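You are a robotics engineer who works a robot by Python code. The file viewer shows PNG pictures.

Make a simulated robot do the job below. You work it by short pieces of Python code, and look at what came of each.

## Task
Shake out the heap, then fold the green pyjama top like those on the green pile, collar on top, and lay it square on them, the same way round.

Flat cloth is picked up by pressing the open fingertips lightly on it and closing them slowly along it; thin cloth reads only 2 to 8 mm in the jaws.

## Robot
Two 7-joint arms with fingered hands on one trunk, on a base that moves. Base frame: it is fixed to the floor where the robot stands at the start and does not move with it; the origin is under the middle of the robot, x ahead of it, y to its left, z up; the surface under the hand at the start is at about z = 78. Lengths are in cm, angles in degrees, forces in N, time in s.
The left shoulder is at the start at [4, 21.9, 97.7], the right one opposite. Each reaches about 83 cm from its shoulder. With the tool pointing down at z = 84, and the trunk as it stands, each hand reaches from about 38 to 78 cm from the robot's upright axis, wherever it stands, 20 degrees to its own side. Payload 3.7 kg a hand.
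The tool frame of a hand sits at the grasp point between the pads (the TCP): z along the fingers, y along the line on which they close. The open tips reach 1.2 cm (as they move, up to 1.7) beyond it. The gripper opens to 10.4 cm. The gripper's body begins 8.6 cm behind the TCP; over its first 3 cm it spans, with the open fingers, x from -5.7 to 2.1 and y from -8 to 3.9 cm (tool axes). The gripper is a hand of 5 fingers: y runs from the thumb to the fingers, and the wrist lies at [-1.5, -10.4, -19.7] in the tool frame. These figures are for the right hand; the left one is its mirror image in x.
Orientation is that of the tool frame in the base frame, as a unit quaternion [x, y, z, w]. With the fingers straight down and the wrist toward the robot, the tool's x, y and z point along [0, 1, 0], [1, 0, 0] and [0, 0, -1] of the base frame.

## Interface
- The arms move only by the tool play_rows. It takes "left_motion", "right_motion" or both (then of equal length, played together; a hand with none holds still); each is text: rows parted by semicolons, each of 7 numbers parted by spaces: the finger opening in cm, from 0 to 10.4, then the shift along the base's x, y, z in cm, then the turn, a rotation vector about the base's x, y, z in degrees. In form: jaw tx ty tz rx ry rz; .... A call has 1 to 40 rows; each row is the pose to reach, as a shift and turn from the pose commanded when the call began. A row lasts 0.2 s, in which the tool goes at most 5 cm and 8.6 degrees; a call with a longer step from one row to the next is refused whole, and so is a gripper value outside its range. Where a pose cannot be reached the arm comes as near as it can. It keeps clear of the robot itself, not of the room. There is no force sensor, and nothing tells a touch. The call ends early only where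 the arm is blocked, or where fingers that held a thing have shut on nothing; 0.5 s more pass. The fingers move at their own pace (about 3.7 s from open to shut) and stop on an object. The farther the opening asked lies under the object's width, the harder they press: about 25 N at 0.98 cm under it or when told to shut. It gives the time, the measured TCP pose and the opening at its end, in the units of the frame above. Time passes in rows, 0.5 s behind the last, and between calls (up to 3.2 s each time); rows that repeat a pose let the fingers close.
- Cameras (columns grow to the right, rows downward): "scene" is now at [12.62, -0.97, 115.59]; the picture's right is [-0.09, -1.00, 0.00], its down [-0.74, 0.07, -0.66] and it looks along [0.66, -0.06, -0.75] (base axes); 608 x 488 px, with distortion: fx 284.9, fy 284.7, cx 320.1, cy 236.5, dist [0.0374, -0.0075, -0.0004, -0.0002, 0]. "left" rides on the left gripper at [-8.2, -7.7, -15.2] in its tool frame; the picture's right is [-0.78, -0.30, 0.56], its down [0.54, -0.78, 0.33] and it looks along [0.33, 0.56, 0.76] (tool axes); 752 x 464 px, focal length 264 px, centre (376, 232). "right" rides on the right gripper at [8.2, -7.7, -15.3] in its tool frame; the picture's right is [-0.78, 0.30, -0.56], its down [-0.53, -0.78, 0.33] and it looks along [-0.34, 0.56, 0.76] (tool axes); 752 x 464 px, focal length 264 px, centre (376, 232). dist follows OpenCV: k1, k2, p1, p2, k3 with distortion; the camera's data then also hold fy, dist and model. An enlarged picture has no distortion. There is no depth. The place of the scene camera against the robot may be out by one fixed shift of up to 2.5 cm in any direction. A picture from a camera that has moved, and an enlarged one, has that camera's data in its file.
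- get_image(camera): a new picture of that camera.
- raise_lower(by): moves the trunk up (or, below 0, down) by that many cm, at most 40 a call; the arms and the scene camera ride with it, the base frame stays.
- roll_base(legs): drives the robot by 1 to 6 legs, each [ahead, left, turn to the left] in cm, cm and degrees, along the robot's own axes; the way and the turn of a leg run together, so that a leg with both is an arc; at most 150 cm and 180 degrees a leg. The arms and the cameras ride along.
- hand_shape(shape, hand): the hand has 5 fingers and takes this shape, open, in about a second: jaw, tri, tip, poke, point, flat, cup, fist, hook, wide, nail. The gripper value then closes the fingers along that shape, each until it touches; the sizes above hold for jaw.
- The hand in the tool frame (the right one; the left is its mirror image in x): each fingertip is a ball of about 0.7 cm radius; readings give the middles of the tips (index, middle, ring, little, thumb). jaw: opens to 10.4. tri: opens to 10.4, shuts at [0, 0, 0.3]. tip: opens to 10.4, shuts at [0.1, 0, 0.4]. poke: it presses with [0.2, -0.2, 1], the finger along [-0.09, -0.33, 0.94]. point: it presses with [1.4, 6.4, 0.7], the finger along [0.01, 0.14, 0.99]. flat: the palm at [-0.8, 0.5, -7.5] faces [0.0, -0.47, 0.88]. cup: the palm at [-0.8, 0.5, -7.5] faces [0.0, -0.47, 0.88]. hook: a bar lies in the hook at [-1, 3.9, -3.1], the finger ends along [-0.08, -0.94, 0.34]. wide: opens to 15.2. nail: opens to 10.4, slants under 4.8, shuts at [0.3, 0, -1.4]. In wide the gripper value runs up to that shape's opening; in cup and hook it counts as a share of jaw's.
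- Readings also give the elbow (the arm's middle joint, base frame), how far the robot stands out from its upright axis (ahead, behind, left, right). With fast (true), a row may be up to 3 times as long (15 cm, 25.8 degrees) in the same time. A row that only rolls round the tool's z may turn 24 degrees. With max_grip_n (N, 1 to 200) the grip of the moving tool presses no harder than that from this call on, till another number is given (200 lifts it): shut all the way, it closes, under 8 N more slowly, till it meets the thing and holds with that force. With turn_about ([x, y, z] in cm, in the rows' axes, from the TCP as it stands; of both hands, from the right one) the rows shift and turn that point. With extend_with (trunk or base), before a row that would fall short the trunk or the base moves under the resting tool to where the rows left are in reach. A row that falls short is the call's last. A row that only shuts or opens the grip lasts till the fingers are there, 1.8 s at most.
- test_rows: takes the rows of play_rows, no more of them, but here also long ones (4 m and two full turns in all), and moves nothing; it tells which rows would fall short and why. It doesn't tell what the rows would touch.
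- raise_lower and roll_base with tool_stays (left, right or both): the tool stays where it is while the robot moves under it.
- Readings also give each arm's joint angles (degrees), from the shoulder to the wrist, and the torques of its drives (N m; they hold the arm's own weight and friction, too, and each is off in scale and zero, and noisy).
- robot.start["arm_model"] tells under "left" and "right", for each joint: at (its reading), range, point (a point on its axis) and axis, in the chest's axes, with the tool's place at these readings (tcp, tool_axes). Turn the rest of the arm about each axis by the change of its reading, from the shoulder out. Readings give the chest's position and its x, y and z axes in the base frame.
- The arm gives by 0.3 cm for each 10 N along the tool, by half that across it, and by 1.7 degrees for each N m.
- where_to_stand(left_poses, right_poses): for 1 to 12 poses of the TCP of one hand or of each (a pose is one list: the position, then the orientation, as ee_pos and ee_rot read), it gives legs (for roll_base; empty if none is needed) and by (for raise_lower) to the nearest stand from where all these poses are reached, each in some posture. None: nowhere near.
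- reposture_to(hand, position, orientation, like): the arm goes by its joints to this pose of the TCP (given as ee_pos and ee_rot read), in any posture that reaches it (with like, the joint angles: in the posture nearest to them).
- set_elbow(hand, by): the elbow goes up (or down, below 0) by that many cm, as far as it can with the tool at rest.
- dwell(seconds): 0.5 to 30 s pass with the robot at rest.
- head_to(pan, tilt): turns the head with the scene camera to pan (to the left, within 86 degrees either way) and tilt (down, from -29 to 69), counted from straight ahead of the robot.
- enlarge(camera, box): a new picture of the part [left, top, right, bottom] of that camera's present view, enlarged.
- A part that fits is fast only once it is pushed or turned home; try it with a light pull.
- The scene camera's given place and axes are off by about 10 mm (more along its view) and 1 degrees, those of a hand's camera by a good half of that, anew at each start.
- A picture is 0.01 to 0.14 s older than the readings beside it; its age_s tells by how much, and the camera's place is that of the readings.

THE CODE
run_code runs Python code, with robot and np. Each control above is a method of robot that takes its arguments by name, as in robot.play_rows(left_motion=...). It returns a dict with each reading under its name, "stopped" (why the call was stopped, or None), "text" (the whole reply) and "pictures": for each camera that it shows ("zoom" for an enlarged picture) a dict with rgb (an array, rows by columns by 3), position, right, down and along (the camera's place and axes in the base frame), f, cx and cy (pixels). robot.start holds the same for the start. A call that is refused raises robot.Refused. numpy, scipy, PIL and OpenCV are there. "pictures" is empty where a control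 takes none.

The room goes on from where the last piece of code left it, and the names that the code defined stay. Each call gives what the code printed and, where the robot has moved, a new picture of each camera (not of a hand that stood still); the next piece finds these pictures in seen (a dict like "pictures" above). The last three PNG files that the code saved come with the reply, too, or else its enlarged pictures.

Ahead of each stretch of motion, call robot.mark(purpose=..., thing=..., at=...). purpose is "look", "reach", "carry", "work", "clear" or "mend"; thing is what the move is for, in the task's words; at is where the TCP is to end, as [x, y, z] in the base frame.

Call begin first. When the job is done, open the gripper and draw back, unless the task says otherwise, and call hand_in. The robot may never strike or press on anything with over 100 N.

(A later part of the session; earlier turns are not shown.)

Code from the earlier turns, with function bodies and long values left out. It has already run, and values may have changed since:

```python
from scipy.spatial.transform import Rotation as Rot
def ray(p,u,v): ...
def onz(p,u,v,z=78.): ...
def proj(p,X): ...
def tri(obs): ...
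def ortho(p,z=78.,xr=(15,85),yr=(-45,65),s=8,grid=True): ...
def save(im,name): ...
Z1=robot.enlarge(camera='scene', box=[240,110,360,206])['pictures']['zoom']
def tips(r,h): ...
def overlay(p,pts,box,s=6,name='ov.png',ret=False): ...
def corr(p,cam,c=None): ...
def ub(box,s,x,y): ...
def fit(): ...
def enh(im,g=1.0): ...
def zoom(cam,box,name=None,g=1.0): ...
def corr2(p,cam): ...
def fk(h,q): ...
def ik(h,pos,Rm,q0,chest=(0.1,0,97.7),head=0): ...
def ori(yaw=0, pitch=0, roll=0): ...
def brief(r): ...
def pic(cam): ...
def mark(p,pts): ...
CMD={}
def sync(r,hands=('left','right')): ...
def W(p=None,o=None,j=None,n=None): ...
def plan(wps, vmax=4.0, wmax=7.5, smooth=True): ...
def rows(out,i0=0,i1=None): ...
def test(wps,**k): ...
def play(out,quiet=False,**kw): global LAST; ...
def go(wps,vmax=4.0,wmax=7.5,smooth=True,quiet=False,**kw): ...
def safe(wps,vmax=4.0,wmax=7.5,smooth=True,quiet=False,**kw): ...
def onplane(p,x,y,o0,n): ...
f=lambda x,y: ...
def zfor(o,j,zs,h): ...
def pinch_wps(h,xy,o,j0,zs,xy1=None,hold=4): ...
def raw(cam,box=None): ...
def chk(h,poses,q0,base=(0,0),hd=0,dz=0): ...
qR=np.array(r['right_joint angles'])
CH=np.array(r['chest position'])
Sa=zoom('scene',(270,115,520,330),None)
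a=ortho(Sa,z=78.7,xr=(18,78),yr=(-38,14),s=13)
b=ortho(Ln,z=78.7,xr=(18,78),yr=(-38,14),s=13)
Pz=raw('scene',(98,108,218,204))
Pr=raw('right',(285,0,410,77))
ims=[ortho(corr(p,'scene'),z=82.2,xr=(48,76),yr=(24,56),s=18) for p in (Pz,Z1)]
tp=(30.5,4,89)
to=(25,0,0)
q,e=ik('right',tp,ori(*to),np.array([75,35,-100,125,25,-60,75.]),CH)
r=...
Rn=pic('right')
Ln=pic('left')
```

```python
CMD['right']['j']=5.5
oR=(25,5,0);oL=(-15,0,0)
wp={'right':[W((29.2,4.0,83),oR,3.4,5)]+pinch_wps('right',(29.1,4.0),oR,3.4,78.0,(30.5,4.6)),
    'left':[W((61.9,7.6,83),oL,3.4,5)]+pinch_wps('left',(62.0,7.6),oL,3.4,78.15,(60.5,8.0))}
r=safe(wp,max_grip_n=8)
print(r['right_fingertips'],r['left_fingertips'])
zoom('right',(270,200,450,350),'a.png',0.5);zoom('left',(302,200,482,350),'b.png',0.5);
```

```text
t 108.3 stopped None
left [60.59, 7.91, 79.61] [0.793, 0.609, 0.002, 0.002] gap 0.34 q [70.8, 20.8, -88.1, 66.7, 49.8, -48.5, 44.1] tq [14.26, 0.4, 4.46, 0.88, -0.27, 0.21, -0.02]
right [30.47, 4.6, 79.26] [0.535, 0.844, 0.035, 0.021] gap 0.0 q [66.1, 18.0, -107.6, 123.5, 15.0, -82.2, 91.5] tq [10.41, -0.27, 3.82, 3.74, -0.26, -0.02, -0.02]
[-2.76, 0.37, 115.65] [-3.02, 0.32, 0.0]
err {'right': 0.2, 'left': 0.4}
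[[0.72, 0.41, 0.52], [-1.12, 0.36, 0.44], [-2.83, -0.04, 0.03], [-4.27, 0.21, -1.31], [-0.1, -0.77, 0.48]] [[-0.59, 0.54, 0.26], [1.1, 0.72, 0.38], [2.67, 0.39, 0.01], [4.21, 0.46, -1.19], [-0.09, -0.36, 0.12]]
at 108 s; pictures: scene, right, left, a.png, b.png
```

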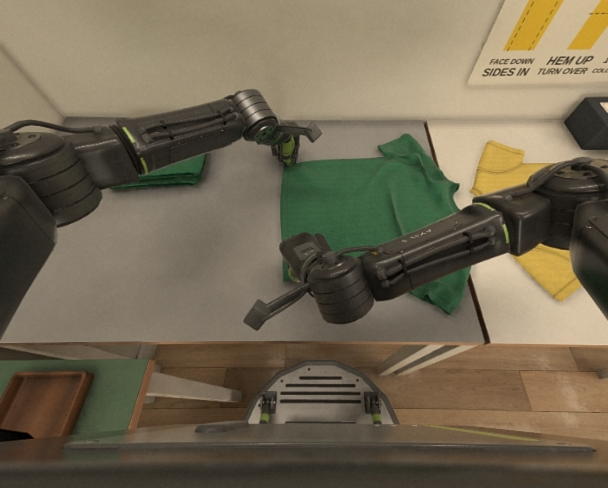

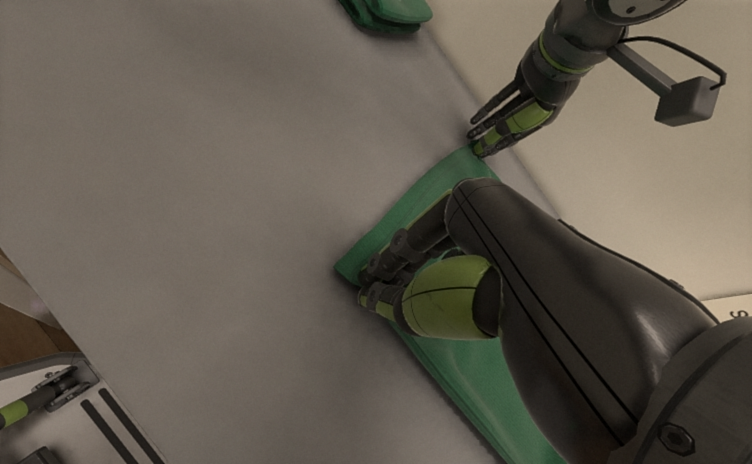

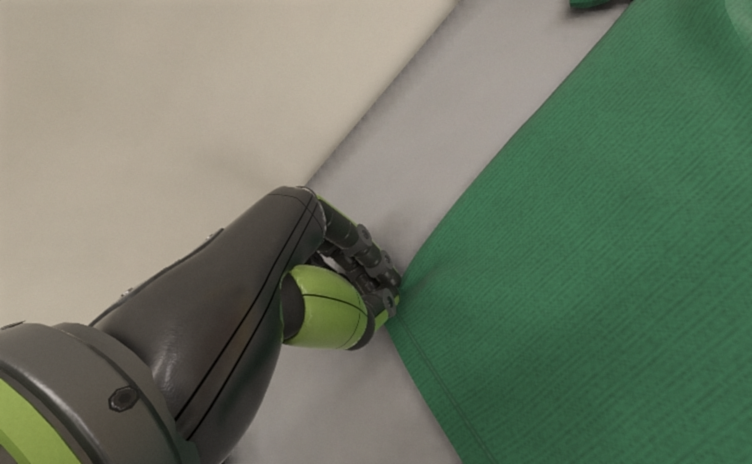

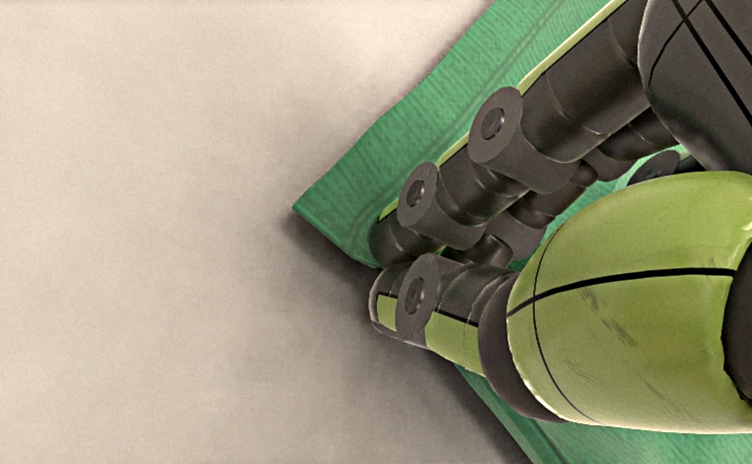

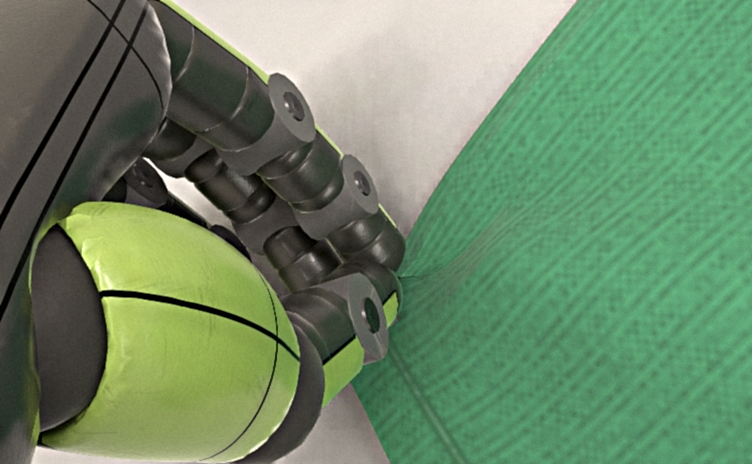

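```python
robot.mark(purpose='work',thing='green pyjama top (draw it smooth and clear of the yellow shirt)',at=[60.5,16,80])
r=safe({'right':[W((30.7,8.1,79.15),None,None,4)],'left':[W((60.4,11,80.0),None,None,4)]})
zoom('right',(270,200,450,350),'a.png',0.5);zoom('left',(302,200,482,350),'b.png',0.5);
```

```text
t 109.7 stopped None
left [60.41, 11.01, 79.97] [0.793, 0.609, 0.001, 0.001] gap 0.27 q [71.7, 25.5, -89.0, 69.8, 51.9, -47.5, 42.5] tq [17.33, 0.43, 6.5, 1.51, -0.33, 0.63, 0.05]
right [30.68, 8.11, 79.27] [0.536, 0.843, 0.033, 0.021] gap 0.0 q [64.9, 11.6, -105.6, 118.2, 16.7, -83.7, 90.7] tq [10.55, -1.12, 4.45, 3.61, -0.52, 0.17, 0.04]
[-2.67, 0.45, 115.64] [-3.02, 0.32, 0.0]
err {'right': 0.12, 'left': 0.03}
at 110 s; pictures: scene, right, left, a.png, b.png
```

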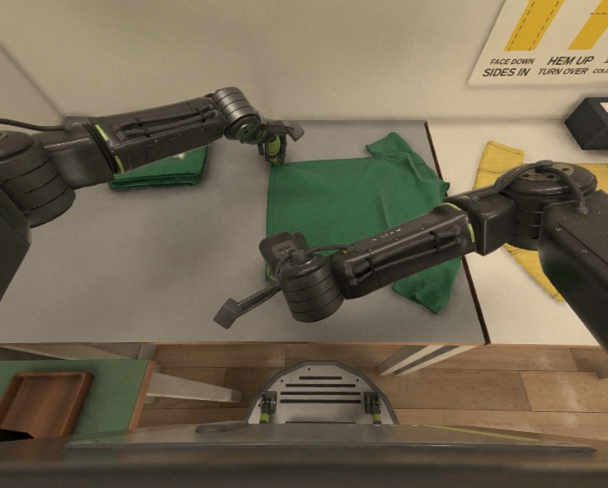

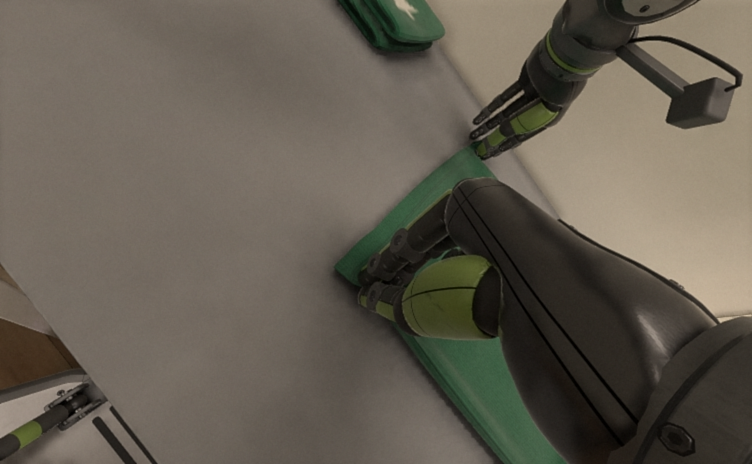

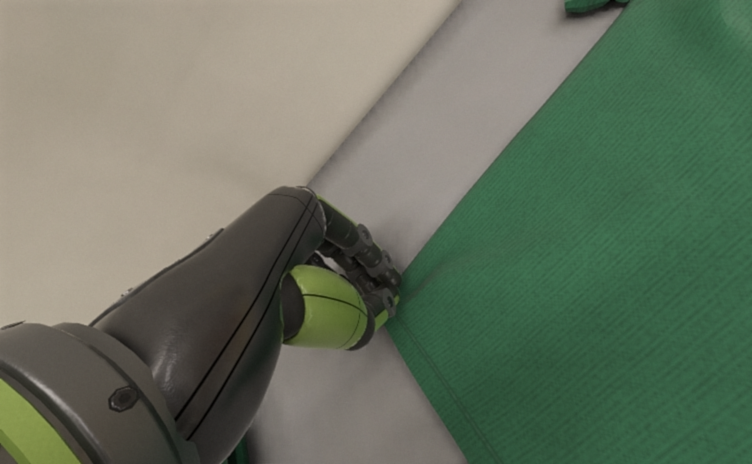

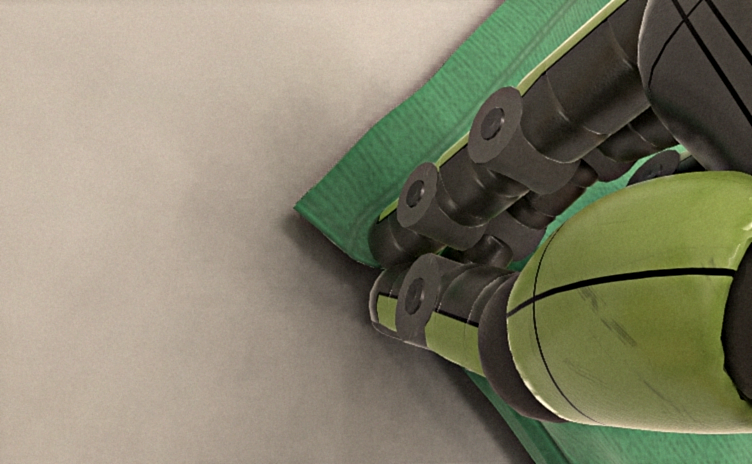

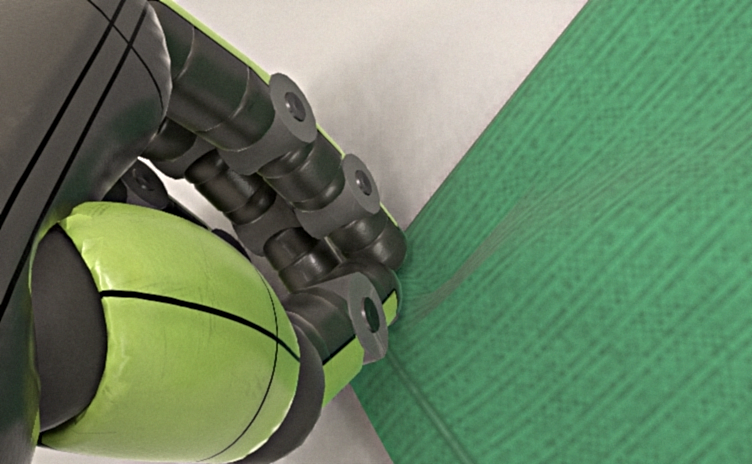

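```python
r=safe({'right':[W((30.8,14.2,79.15),None,None,5)],'left':[W((60.3,16.6,80.0),None,None,5)]},quiet=True)
robot.mark(purpose='reach',thing='green pyjama top (far cuff)',at=[69,-13,79.3])
r=safe({'right':[W((30.6,14.2,80.2),None,1.4,2),W((31,13,85),None,2.8,3),W((46,-12,94),(15,10,0),4.5,7),W((60,-22,93),(10,15,0),4.5,4)]})
Sn=pic('scene');Rn=pic('right')
save(enh(ortho(Sn,z=78.7,xr=(18,78),yr=(-30,26),s=13),0.5),'a.png')
save(enh(ortho(Rn,z=78.7,xr=(44,78),yr=(-28,4),s=20),0.5),'b.png')
```

```text
t 115.8 stopped None
left [60.34, 16.54, 80.02] [0.793, 0.609, 0.001, 0.0] gap 0.27 q [71.0, 32.7, -87.8, 72.0, 55.4, -45.1, 36.4] tq [17.03, 1.28, 6.8, 1.82, -0.32, 0.64, 0.07]
right [59.97, -22.04, 92.89] [0.638, 0.759, 0.1, 0.08] gap 4.37 q [80.2, 50.5, -87.4, 93.8, 46.0, -45.3, 50.7] tq [14.48, 1.11, 7.17, 1.86, -0.66, 0.52, 0.06]
[-2.62, 0.3, 115.62] [-3.02, 0.32, 0.0]
err {'right': 0.12}
at 116 s; pictures: scene, right, left, a.png, b.png
```

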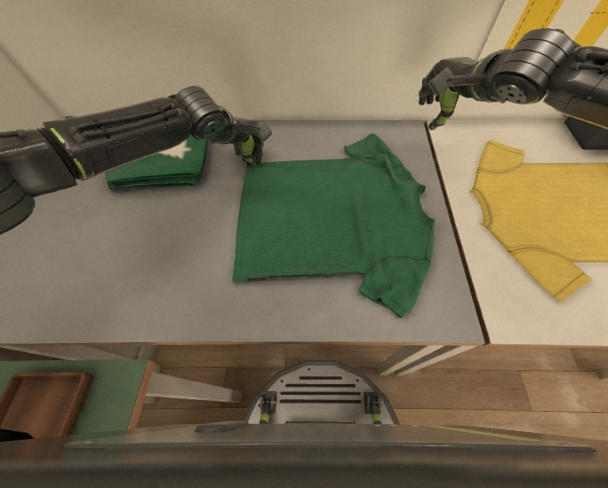

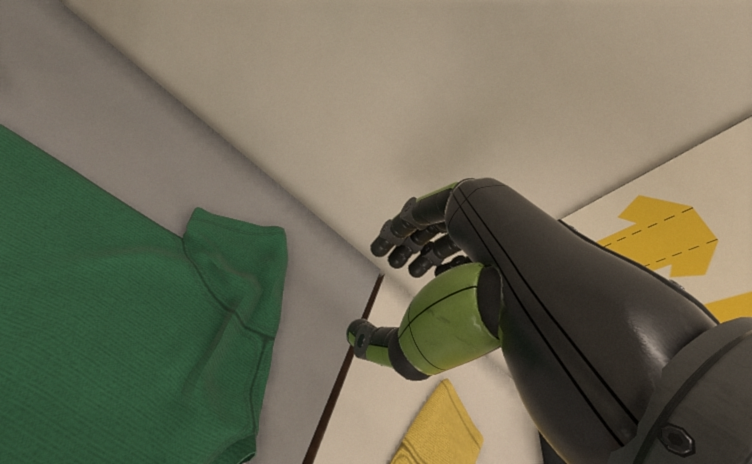

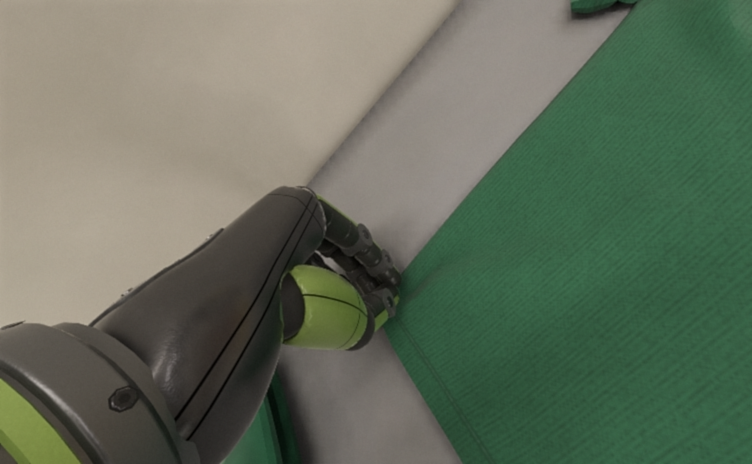

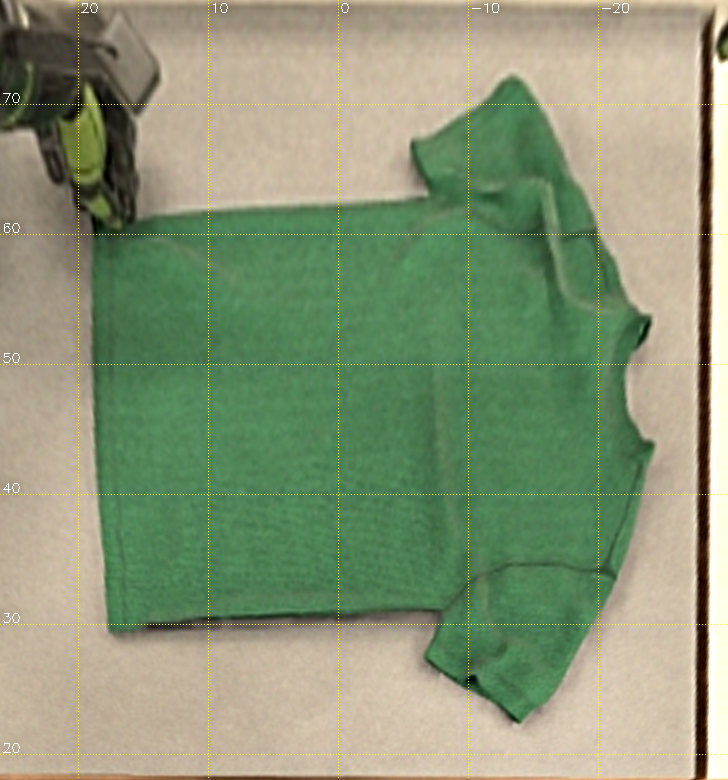

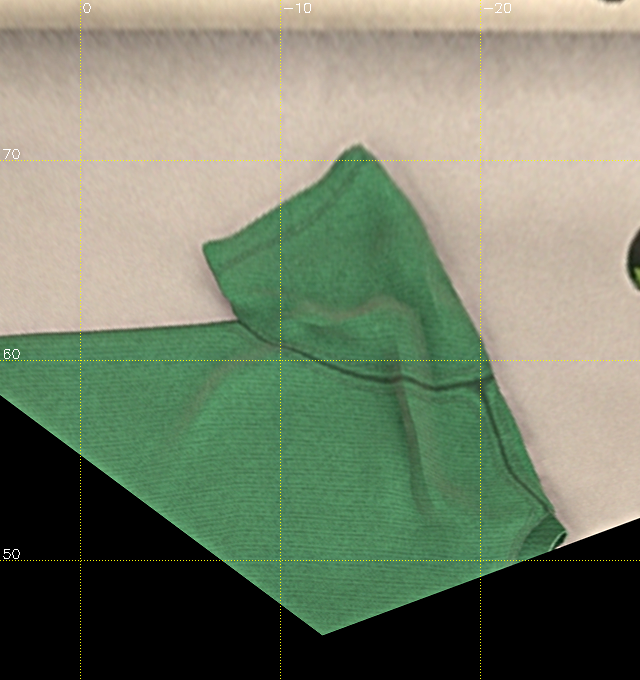

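```python
oR=(20,2,0)
wp={'right':[W((66.2,-13.8,84),oR,3.4,5)]+pinch_wps('right',(66.6,-12.9),oR,3.4,78.0,(66.3,-13.05))}
r=safe(wp,max_grip_n=8)
print(r['right_fingertips'])
zoom('right',(270,200,450,350),'a.png',0.5);
```

```text
t 120.5 stopped None
left [60.37, 16.6, 80.0] [0.793, 0.609, 0.001, 0.001] gap 0.27 q [71.0, 32.8, -87.8, 72.2, 55.4, -45.1, 36.4] tq [17.05, 0.86, 6.72, 1.63, -0.3, 0.66, 0.05]
right [66.4, -12.94, 78.99] [0.573, 0.82, 0.013, 0.011] gap 0.76 q [73.0, 18.5, -90.4, 45.6, 73.3, -36.2, 13.5] tq [17.24, 0.97, 4.1, 1.3, -0.09, 0.52, 0.0]
[-2.56, 0.39, 115.59] [-3.02, 0.32, 0.0]
err {'right': 0.16}
[[0.56, 0.9, 0.23], [-1.15, 1.11, 0.33], [-2.81, 0.68, 0.09], [-4.34, 0.81, -1.23], [0.07, -0.54, 0.04]]
at 121 s; pictures: scene, right, a.png
```

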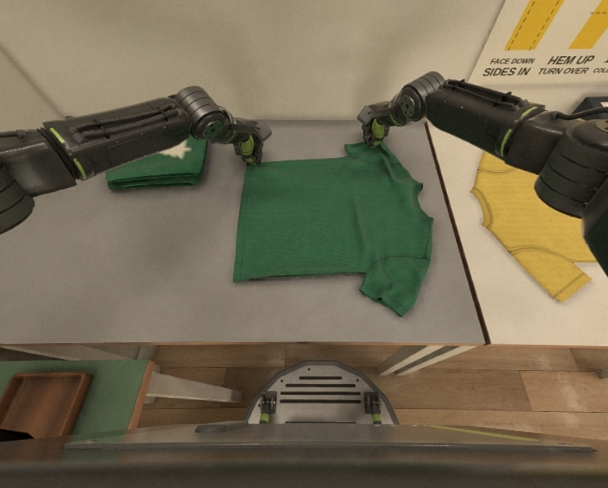

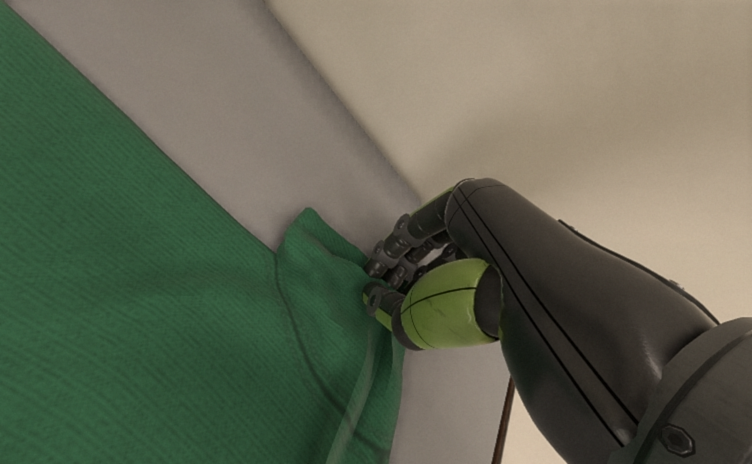

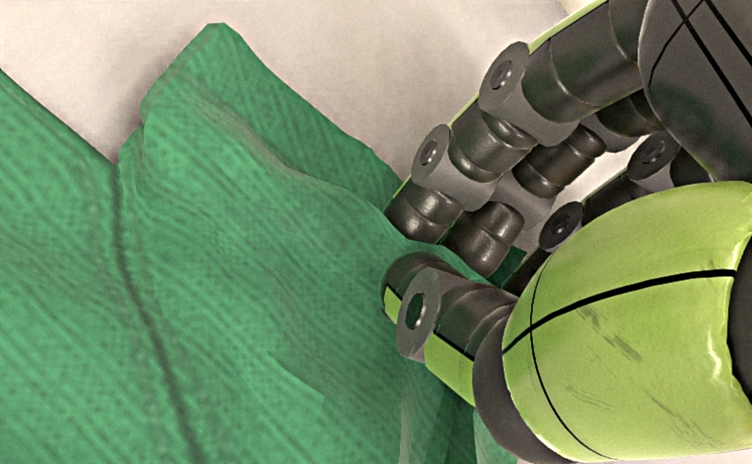

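```python
robot.mark(purpose='work',thing='green pyjama top (fold the far side in)',at=[46.2,-14.3,80.6])
r=safe({'right':[W((65.3,-13.1,82.3),(18,5,0),None,2),W((62,-13.3,85.8),(15,10,0),None,2),W((56,-13.7,87.8),(10,18,0),None,3)],
        'left':[W((60,16.6,81.6),(-14,3,0),None,2),W((58.2,16.5,83.9),(-12,8,0),None,2),W((54.3,16.3,85.2),(-8,16,0),None,3)]})
Sa=zoom('scene',(220,100,460,300),'a.png',0.5)
```

```text
t 123.0 stopped None
left [54.27, 16.38, 85.2] [0.748, 0.649, 0.093, 0.104] gap 0.27 q [64.2, 46.1, -83.2, 104.7, 20.4, -54.9, 69.9] tq [13.17, 2.52, 7.43, 2.71, -0.77, 0.48, 0.07]
right [55.93, -13.61, 87.86] [0.634, 0.758, 0.117, 0.098] gap 0.53 q [71.3, 43.6, -88.0, 102.9, 23.2, -53.5, 71.0] tq [14.85, 1.62, 6.47, 2.53, -0.73, 0.3, 0.0]
[-2.66, 0.39, 115.65] [-3.02, 0.32, 0.0]
err {'right': 0.13, 'left': 0.09}
at 123 s; pictures: scene, right, left, a.png
```

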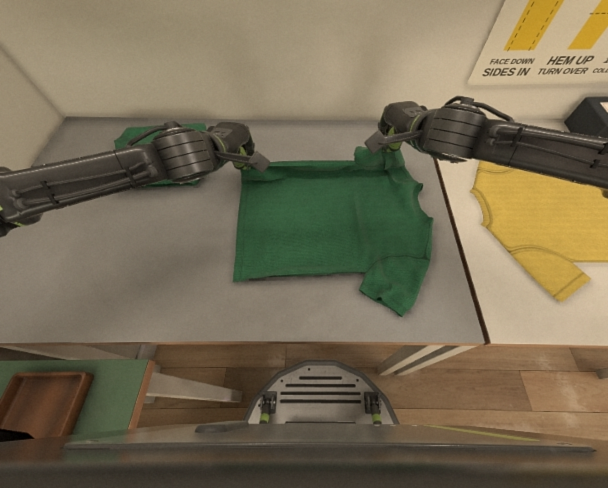

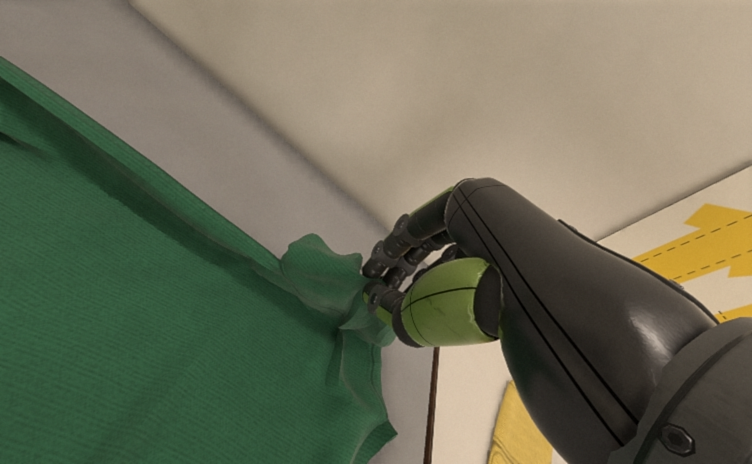

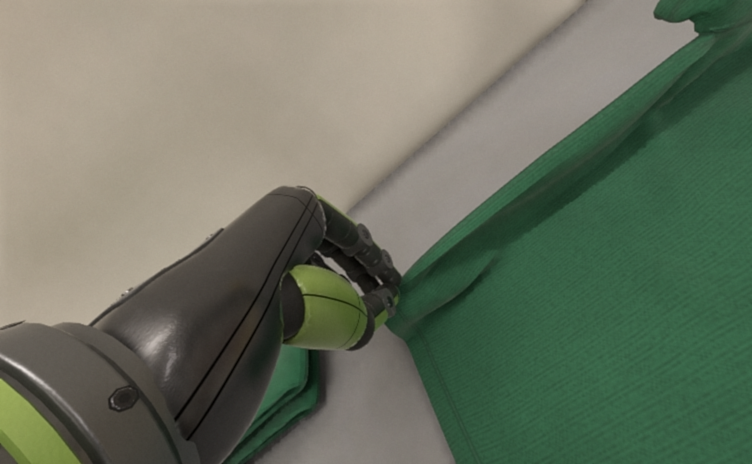

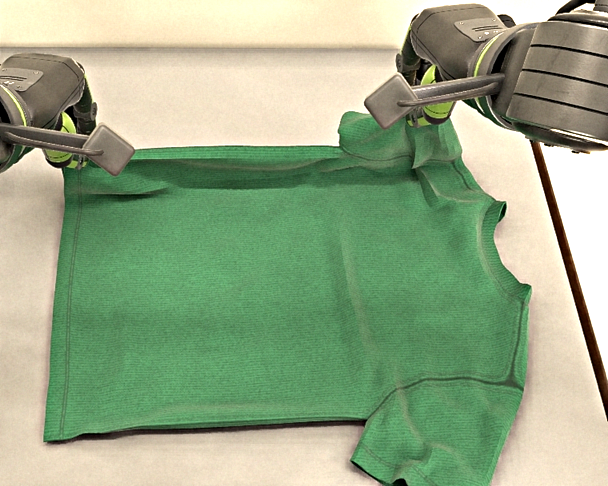

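```python
r=safe({'right':[W((50.5,-14.5,86.3),(8,26,0),None,3),W((47,-14.9,83.2),(5,33,0),None,2),W((46.0,-14.9,81.0),(5,35,0),None,2)],
        'left':[W((50.8,16.6,84.2),(-5,24,0),None,3),W((48.5,16.6,82.3),(-3,31,0),None,2),W((47.8,16.6,80.8),(-3,33,0),None,2)]})
Sa=zoom('scene',(220,100,460,330),None,0.5)
save(enh(ortho(Sa,z=79.2,xr=(20,72),yr=(-28,24),s=15),0.5),'a.png')
```

```text
t 125.5 stopped None
left [47.86, 16.69, 80.79] [0.697, 0.659, 0.196, 0.205] gap 0.27 q [43.8, 49.1, -84.0, 114.4, -24.0, -62.7, 94.9] tq [10.48, 3.71, 5.97, 4.11, -0.93, -0.12, 0.02]
right [46.03, -14.89, 80.98] [0.645, 0.704, 0.22, 0.202] gap 0.53 q [45.6, 49.6, -89.6, 117.2, -28.5, -65.2, 98.7] tq [10.75, 4.24, 4.99, 4.28, -1.05, -0.03, 0.1]
[-2.76, 0.36, 115.67] [-3.02, 0.32, 0.0]
err {'right': 0.04, 'left': 0.11}
at 126 s; pictures: scene, right, left, a.png
```

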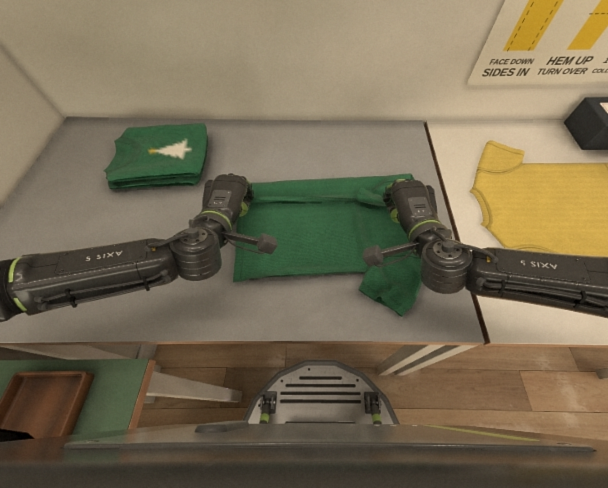

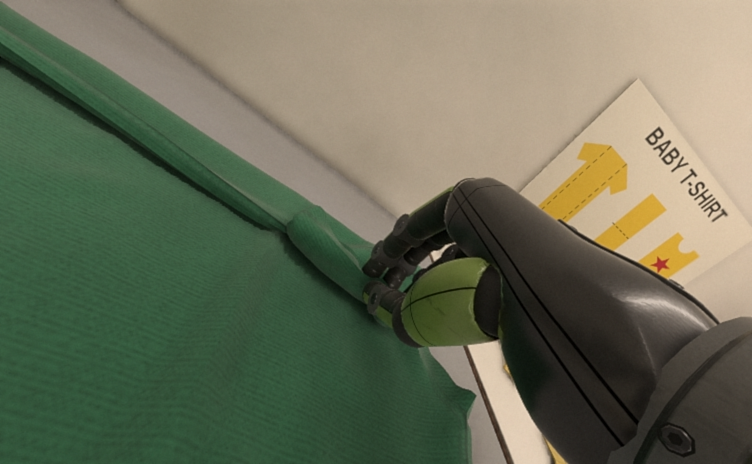

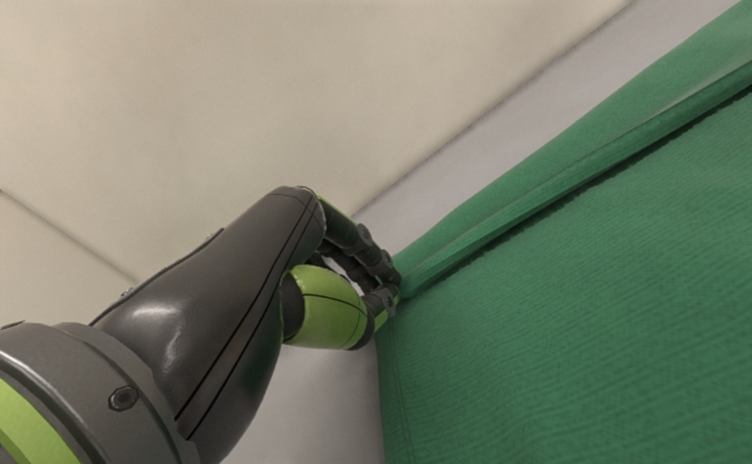

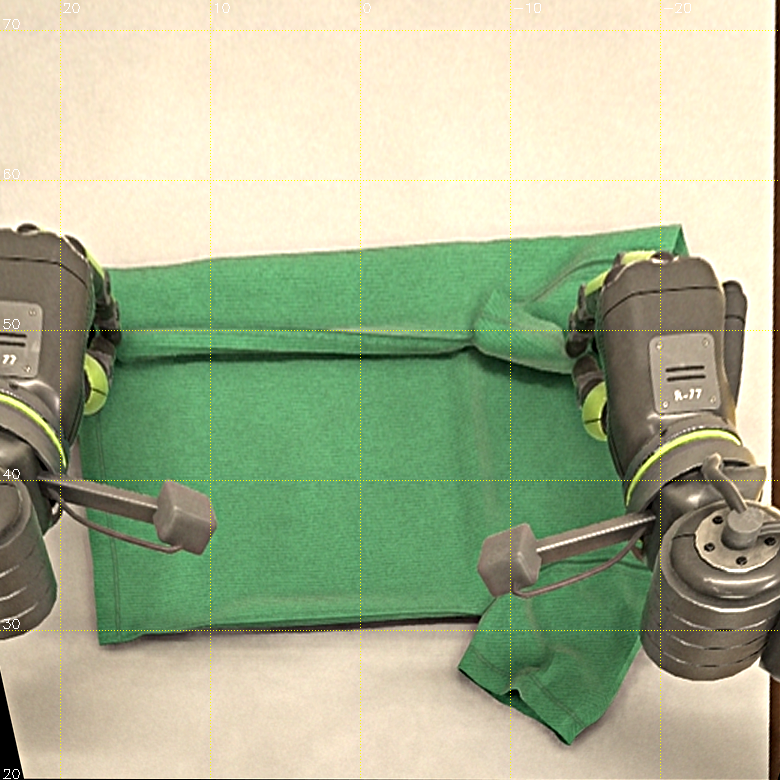

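```python
robot.mark(purpose='reach',thing='green pyjama top (near side)',at=[25,-11,79.3])
r=safe({'right':[W((45.8,-14.9,81.3),None,1.4,2),W((45.2,-14.9,81.8),None,2.8,3),W((42.5,-15.5,84.5),(8,30,0),3.4,3),W((34,-19,89),(35,8,10),3.6,5)],
        'left':[W((47.7,16.7,81.1),None,1.4),W((47.3,16.8,81.6),None,2.8),W((45,17.8,84),(-6,28,0),3.4),W((35,21,89),(-35,8,-8),3.6)]})
Sa=zoom('scene',(220,100,460,330),None,0.5)
save(enh(ortho(Sa,z=79.2,xr=(20,72),yr=(-28,24),s=15),0.5),'a.png')
```

```text
t 129.0 stopped None
left [35.0, 21.08, 89.0] [0.881, 0.463, -0.029, 0.093] gap 3.61 q [72.4, 81.0, -91.7, 131.9, 62.4, -33.3, 28.5] tq [6.7, 2.4, 6.08, 1.83, -0.2, 0.89, 0.09]
right [33.97, -19.01, 89.01] [0.464, 0.879, 0.101, -0.046] gap 3.61 q [78.5, 80.3, -99.1, 133.6, 60.2, -32.3, 33.3] tq [7.27, 1.55, 5.27, 2.41, -0.22, 0.82, 0.06]
[-2.88, 0.38, 115.61] [-3.02, 0.32, 0.0]
err {'right': 0.03, 'left': 0.08}
at 129 s; pictures: scene, right, left, a.png
```

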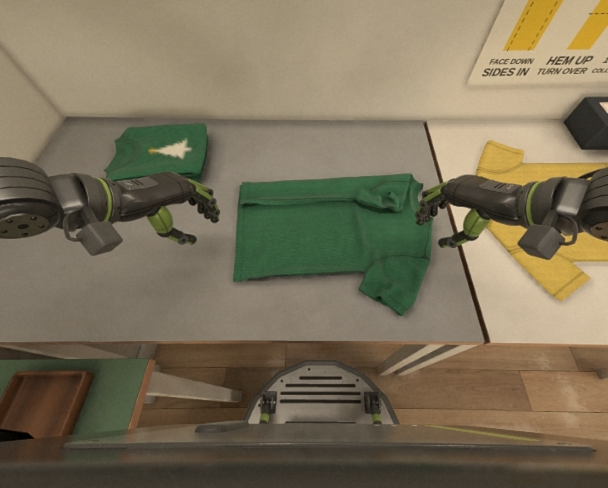

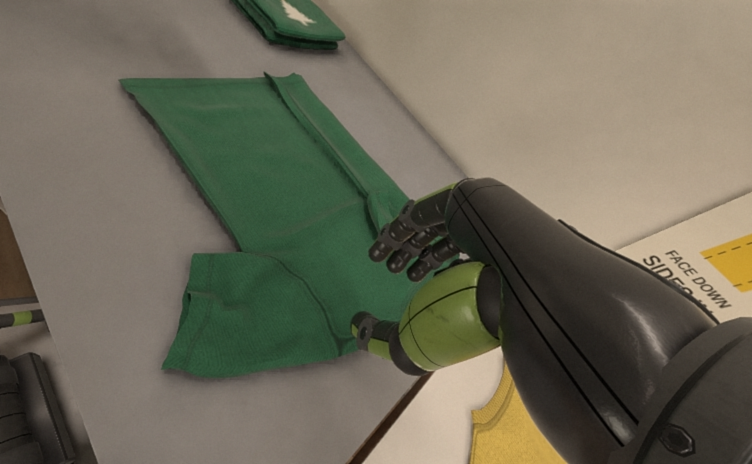

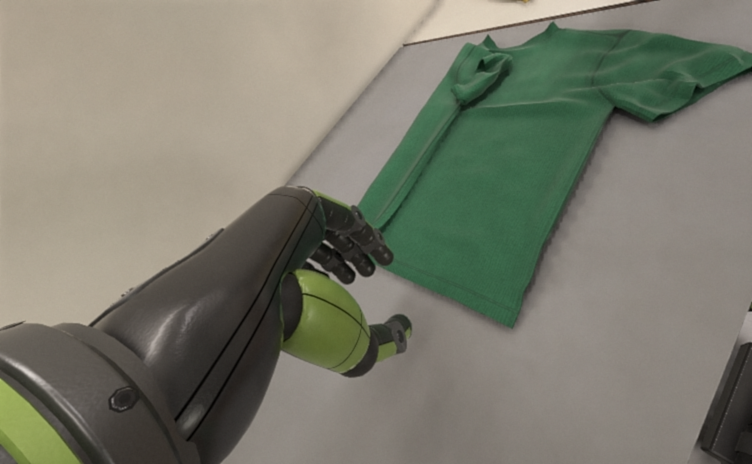

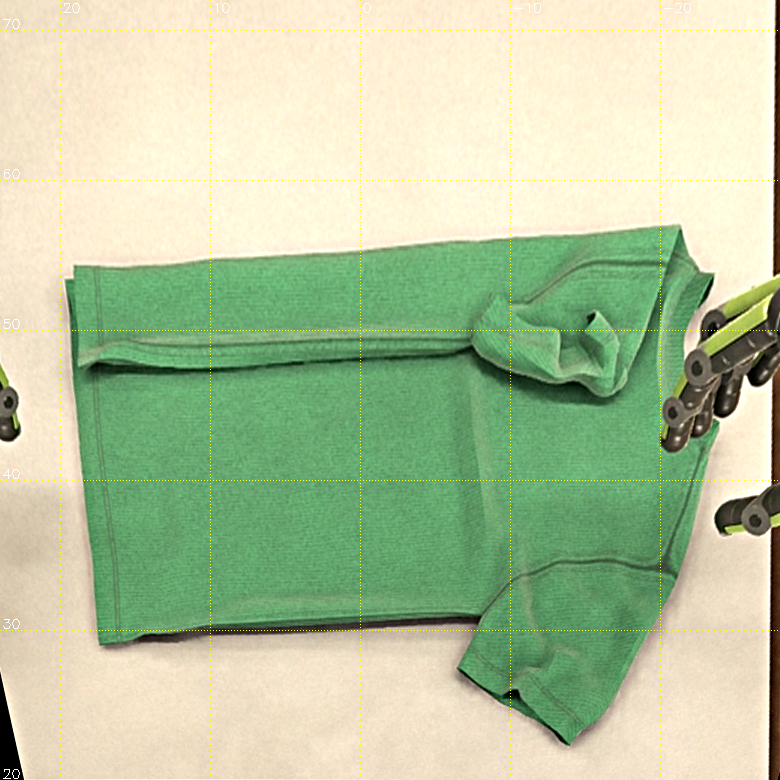

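```python
Sb=zoom('scene',(345,160,425,230),'a.png',0.6);Lb=zoom('left',(425,25,545,125),'b.png',0.6)
```

```text
at 129 s; pictures: a.png, b.png
```

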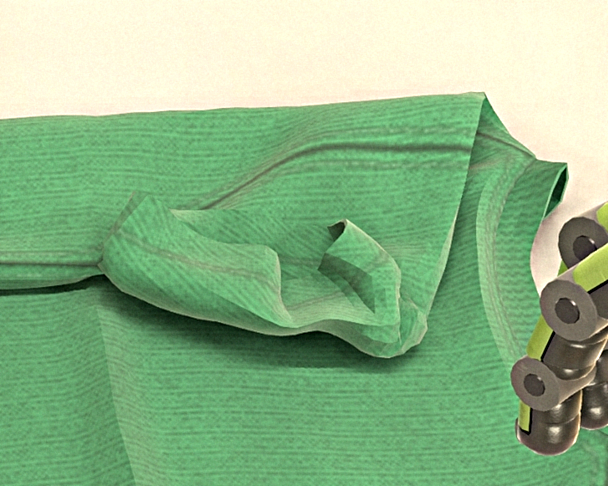

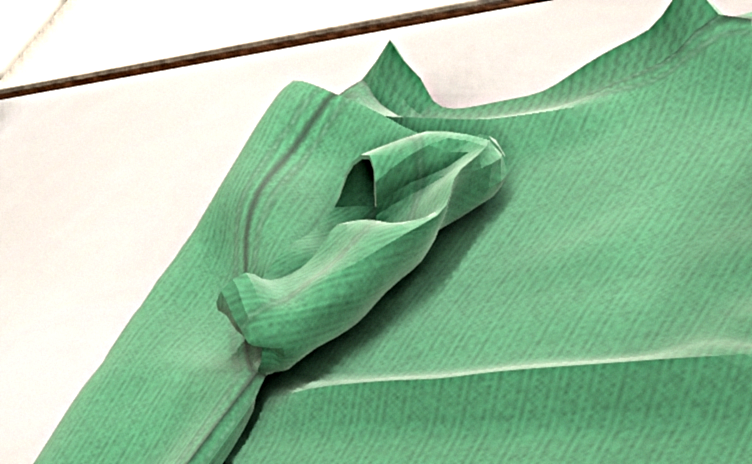

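```python
for n_,a,b in [('top',(346,220),(368,157)),('kink',(277,254),(438,214)),('low',(138,192),(240,275)),('armpit',(103,268),(262,372)),('tip',(420,340),(503,150)),('crease',(484,93),(295,83)),('neck',(567,164),(390,40))]:
    print(n_,tri([(Sb,*a),(Lb,*b)]))
Ln=pic('left');Rn=pic('right')
print(tri([(pic('scene'),233.5,281.5),(Ln,512,327)]),onz(Ln,512,327,78.6),onz(Rn,120,80,78.6))
save(enh(ortho(Rn,z=78.8,xr=(18,40),yr=(-26,-2),s=26),0.5),'a.png')
```

```text
top (array([ 48.93, -14.97,  81.68]), [0.14, 0.14])
kink (array([ 46.2 , -12.46,  81.82]), [1.1, 1.1])
low (array([49.24, -8.25, 82.72]), [0.1, 0.1])
armpit (array([48.68, -7.41, 79.87]), [0.04, 0.04])
tip (array([ 45.82, -17.3 ,  79.81]), [0.05, 0.05])
crease (array([ 54.78, -20.45,  81.31]), [0.11, 0.11])
neck (array([ 52.4 , -22.94,  80.71]), [0.06, 0.06])
(array([29.3 , 17.47, 78.56]), [0.03, 0.03]) [29.32 17.46 78.6 ] [28.95 15.84 78.6 ]
at 129 s; pictures: a.png
```

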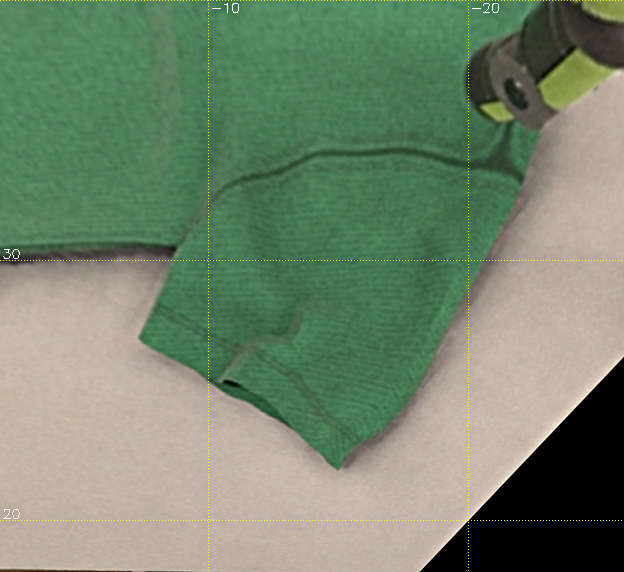

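```python
robot.mark(purpose='work',thing='green pyjama top (smooth the far sleeve)',at=[37,-11.5,81])
o=(0,0,0)
r=safe({'right':[W((45,-13,88.5),(8,2,2),6.5,5),W((47.7,-11.2,85),o,6.5,2),W((47.6,-11.2,81.7),o,None,3),W((43,-11.2,81.4),o,None,3),W((37,-11.5,81.0),o,None,4),W((31,-15,87),(30,2,8),4.5,5)]})
Sa=zoom('scene',(220,100,460,330),None,0.5)
save(enh(ortho(Sa,z=79.2,xr=(20,72),yr=(-28,24),s=15),0.5),'a.png');Lb=zoom('left',(425,25,585,135),'b.png',0.6)
```

```text
t 134.3 stopped None
left [34.99, 21.11, 88.93] [0.881, 0.463, -0.03, 0.092] gap 3.61 q [72.2, 81.0, -91.8, 131.8, 62.2, -33.2, 28.5] tq [7.31, 3.09, 6.22, 1.98, -0.15, 0.96, 0.03]
right [30.98, -14.95, 87.01] [0.5, 0.863, 0.05, -0.054] gap 4.52 q [79.8, 70.5, -104.6, 140.5, 40.2, -46.4, 59.9] tq [8.31, 1.31, 4.95, 2.7, -0.52, 0.45, 0.03]
[-2.86, 0.4, 115.65] [-3.02, 0.32, 0.0]
err {'right': 0.05}
at 134 s; pictures: scene, right, a.png, b.png
```

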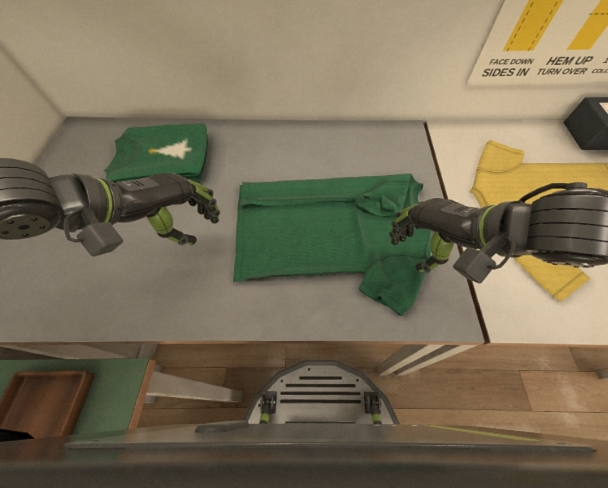

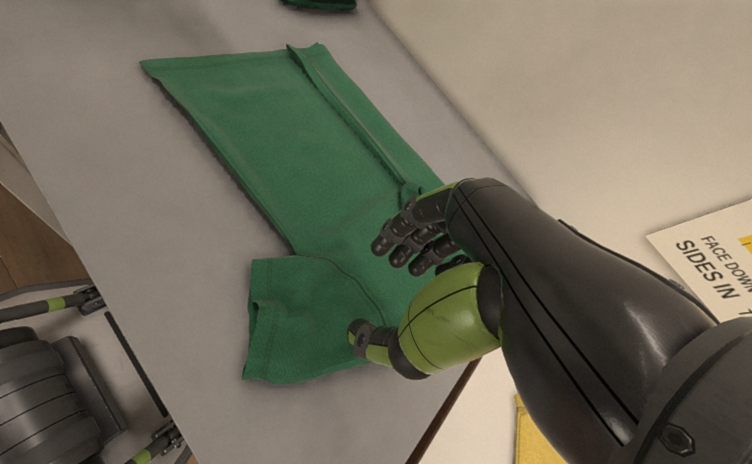

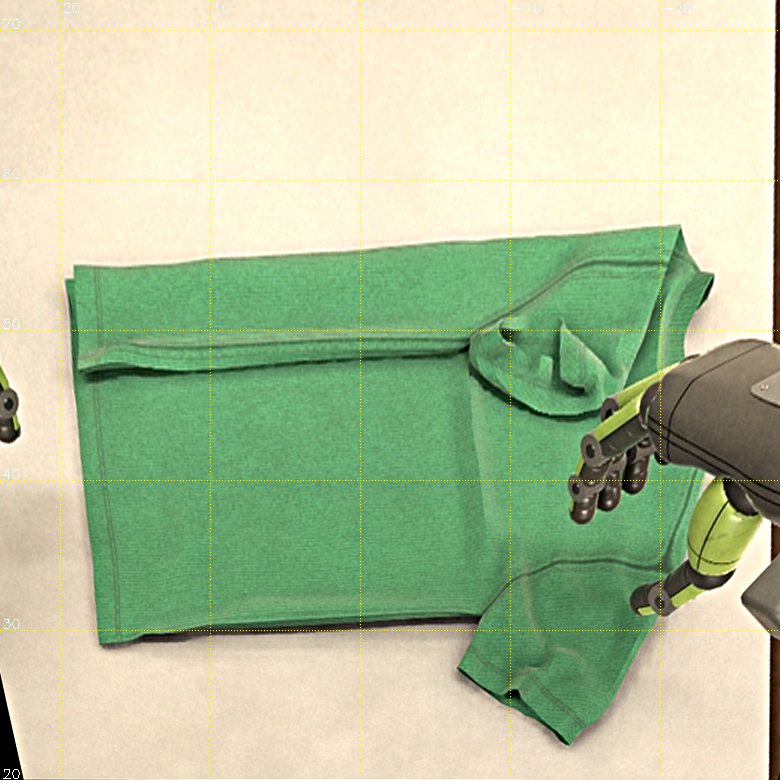

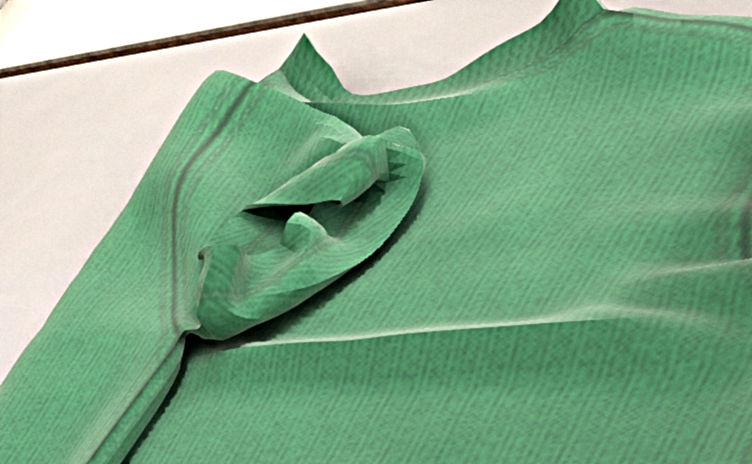

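```python
Sb=zoom('scene',(345,165,415,230),'a.png',0.6);Lb=zoom('left',(445,40,525,115),'b.png',0.6)
```

```text
at 134 s; pictures: a.png, b.png
```

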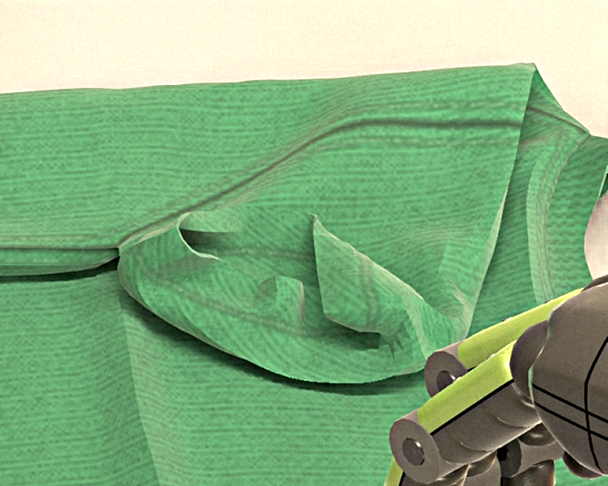

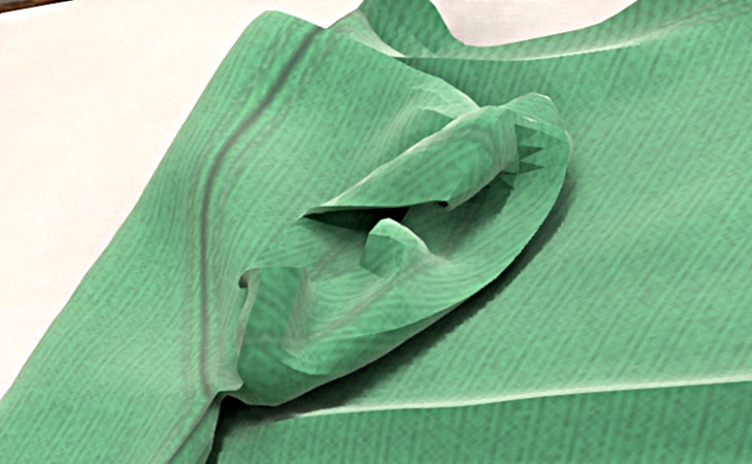

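```python
def ry(a,o): return Rot.from_euler('y',a,degrees=True)*Rot.from_matrix(ori(*o))
oR=(57,0,0);oL=(-30,8,0)
dL=np.array([np.cos(np.radians(-30)),np.sin(np.radians(-30))])
fL=np.array([31.7,15.2])
wp={'right':[W((25.8,-12.2,83),oR,4.4,5)]+pinch_wps('right',(25.7,-11.8),oR,4.4,77.85),
    'left':[W((*(fL-2.5*dL),83),oL,3.6,5)]+pinch_wps('left',tuple(fL-2.55*dL),oL,3.6,78.05,tuple(fL-0.9*dL))}
fold={'right':[W((26.7,-11.8,82.5),ry(5,oR),None,2),W((30.5,-11.6,86.8),ry(14,(60,0,0)),None,2),W((37,-11.4,89.3),ry(26,(65,0,0)),None,3),W((43.5,-11.3,87.5),ry(38,(70,0,0)),None,3),W((47.8,-11.2,84),ry(48,(72,0,0)),None,3)],
      'left':[W((31.1,15.7,81.3),ry(3,oL),None),W((32.6,15.8,83.3),ry(10,oL)),W((35.7,16,84.4),ry(18,oL)),W((39,16.2,83.3),ry(26,oL)),W((40.9,16.3,81),ry(33,oL))]}
print(robot.test_rows(**rows(plan({h:wp[h]+fold[h] for h in wp})))['text'][:500])
r=safe(wp,max_grip_n=8)
print(r['right_fingertips'],r['left_fingertips'])
zoom('right',(270,200,450,380),'a.png',0.5);zoom('left',(302,200,482,350),'b.png',0.5);
```

```text
right hand would fall short: row 32 (row 32: the arm is stretched; short by 1.0 cm and 2.0 degrees; the last pose is in reach with the trunk moved by -10.0 cm; with extend_with the robot looks for a place from which the rows are in reach)
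left fingertips at the last pose, as now bent (base frame): [[42.4, 14.7, 79.9], [43.1, 16.1, 79.5], [44.2, 17.5, 79.3], [45.4, 18.9, 79.9], [38.8, 17.6, 81.6]]
right fingertips at the last pose, as now bent (base frame): [[47.7, -8.1, 83.4], [48.8, -8.7, 82.2]
t 138.9 stopped None
left [31.01, 15.69, 79.33] [0.864, 0.498, 0.036, 0.062] gap 1.14 q [52.8, 65.8, -97.3, 136.0, 4.8, -49.1, 69.2] tq [5.7, 4.57, 3.29, 3.29, -0.14, 0.04, -0.01]
right [25.7, -11.78, 78.99] [0.285, 0.959, 0.001, 0.001] gap 1.29 q [70.4, 60.9, -113.2, 136.6, 26.9, -40.3, 42.3] tq [7.06, 2.15, 2.79, 3.23, 0.0, 0.02, 0.08]
[-2.88, 0.34, 115.75] [-3.02, 0.32, 0.0]
err {'right': 0.06, 'left': 0.19}
[[0.55, 0.99, 0.22], [-1.06, 1.24, 0.34], [-2.84, 0.96, -0.07], [-4.24, 1.11, -1.2], [0.05, -0.51, -0.07]] [[-0.57, 0.92, 0.18], [1.08, 1.06, 0.29], [2.83, 0.85, 0.03], [4.27, 0.96, -1.14], [-0.04, -0.4, 0.05]]
at 139 s; pictures: scene, right, left, a.png, b.png
```

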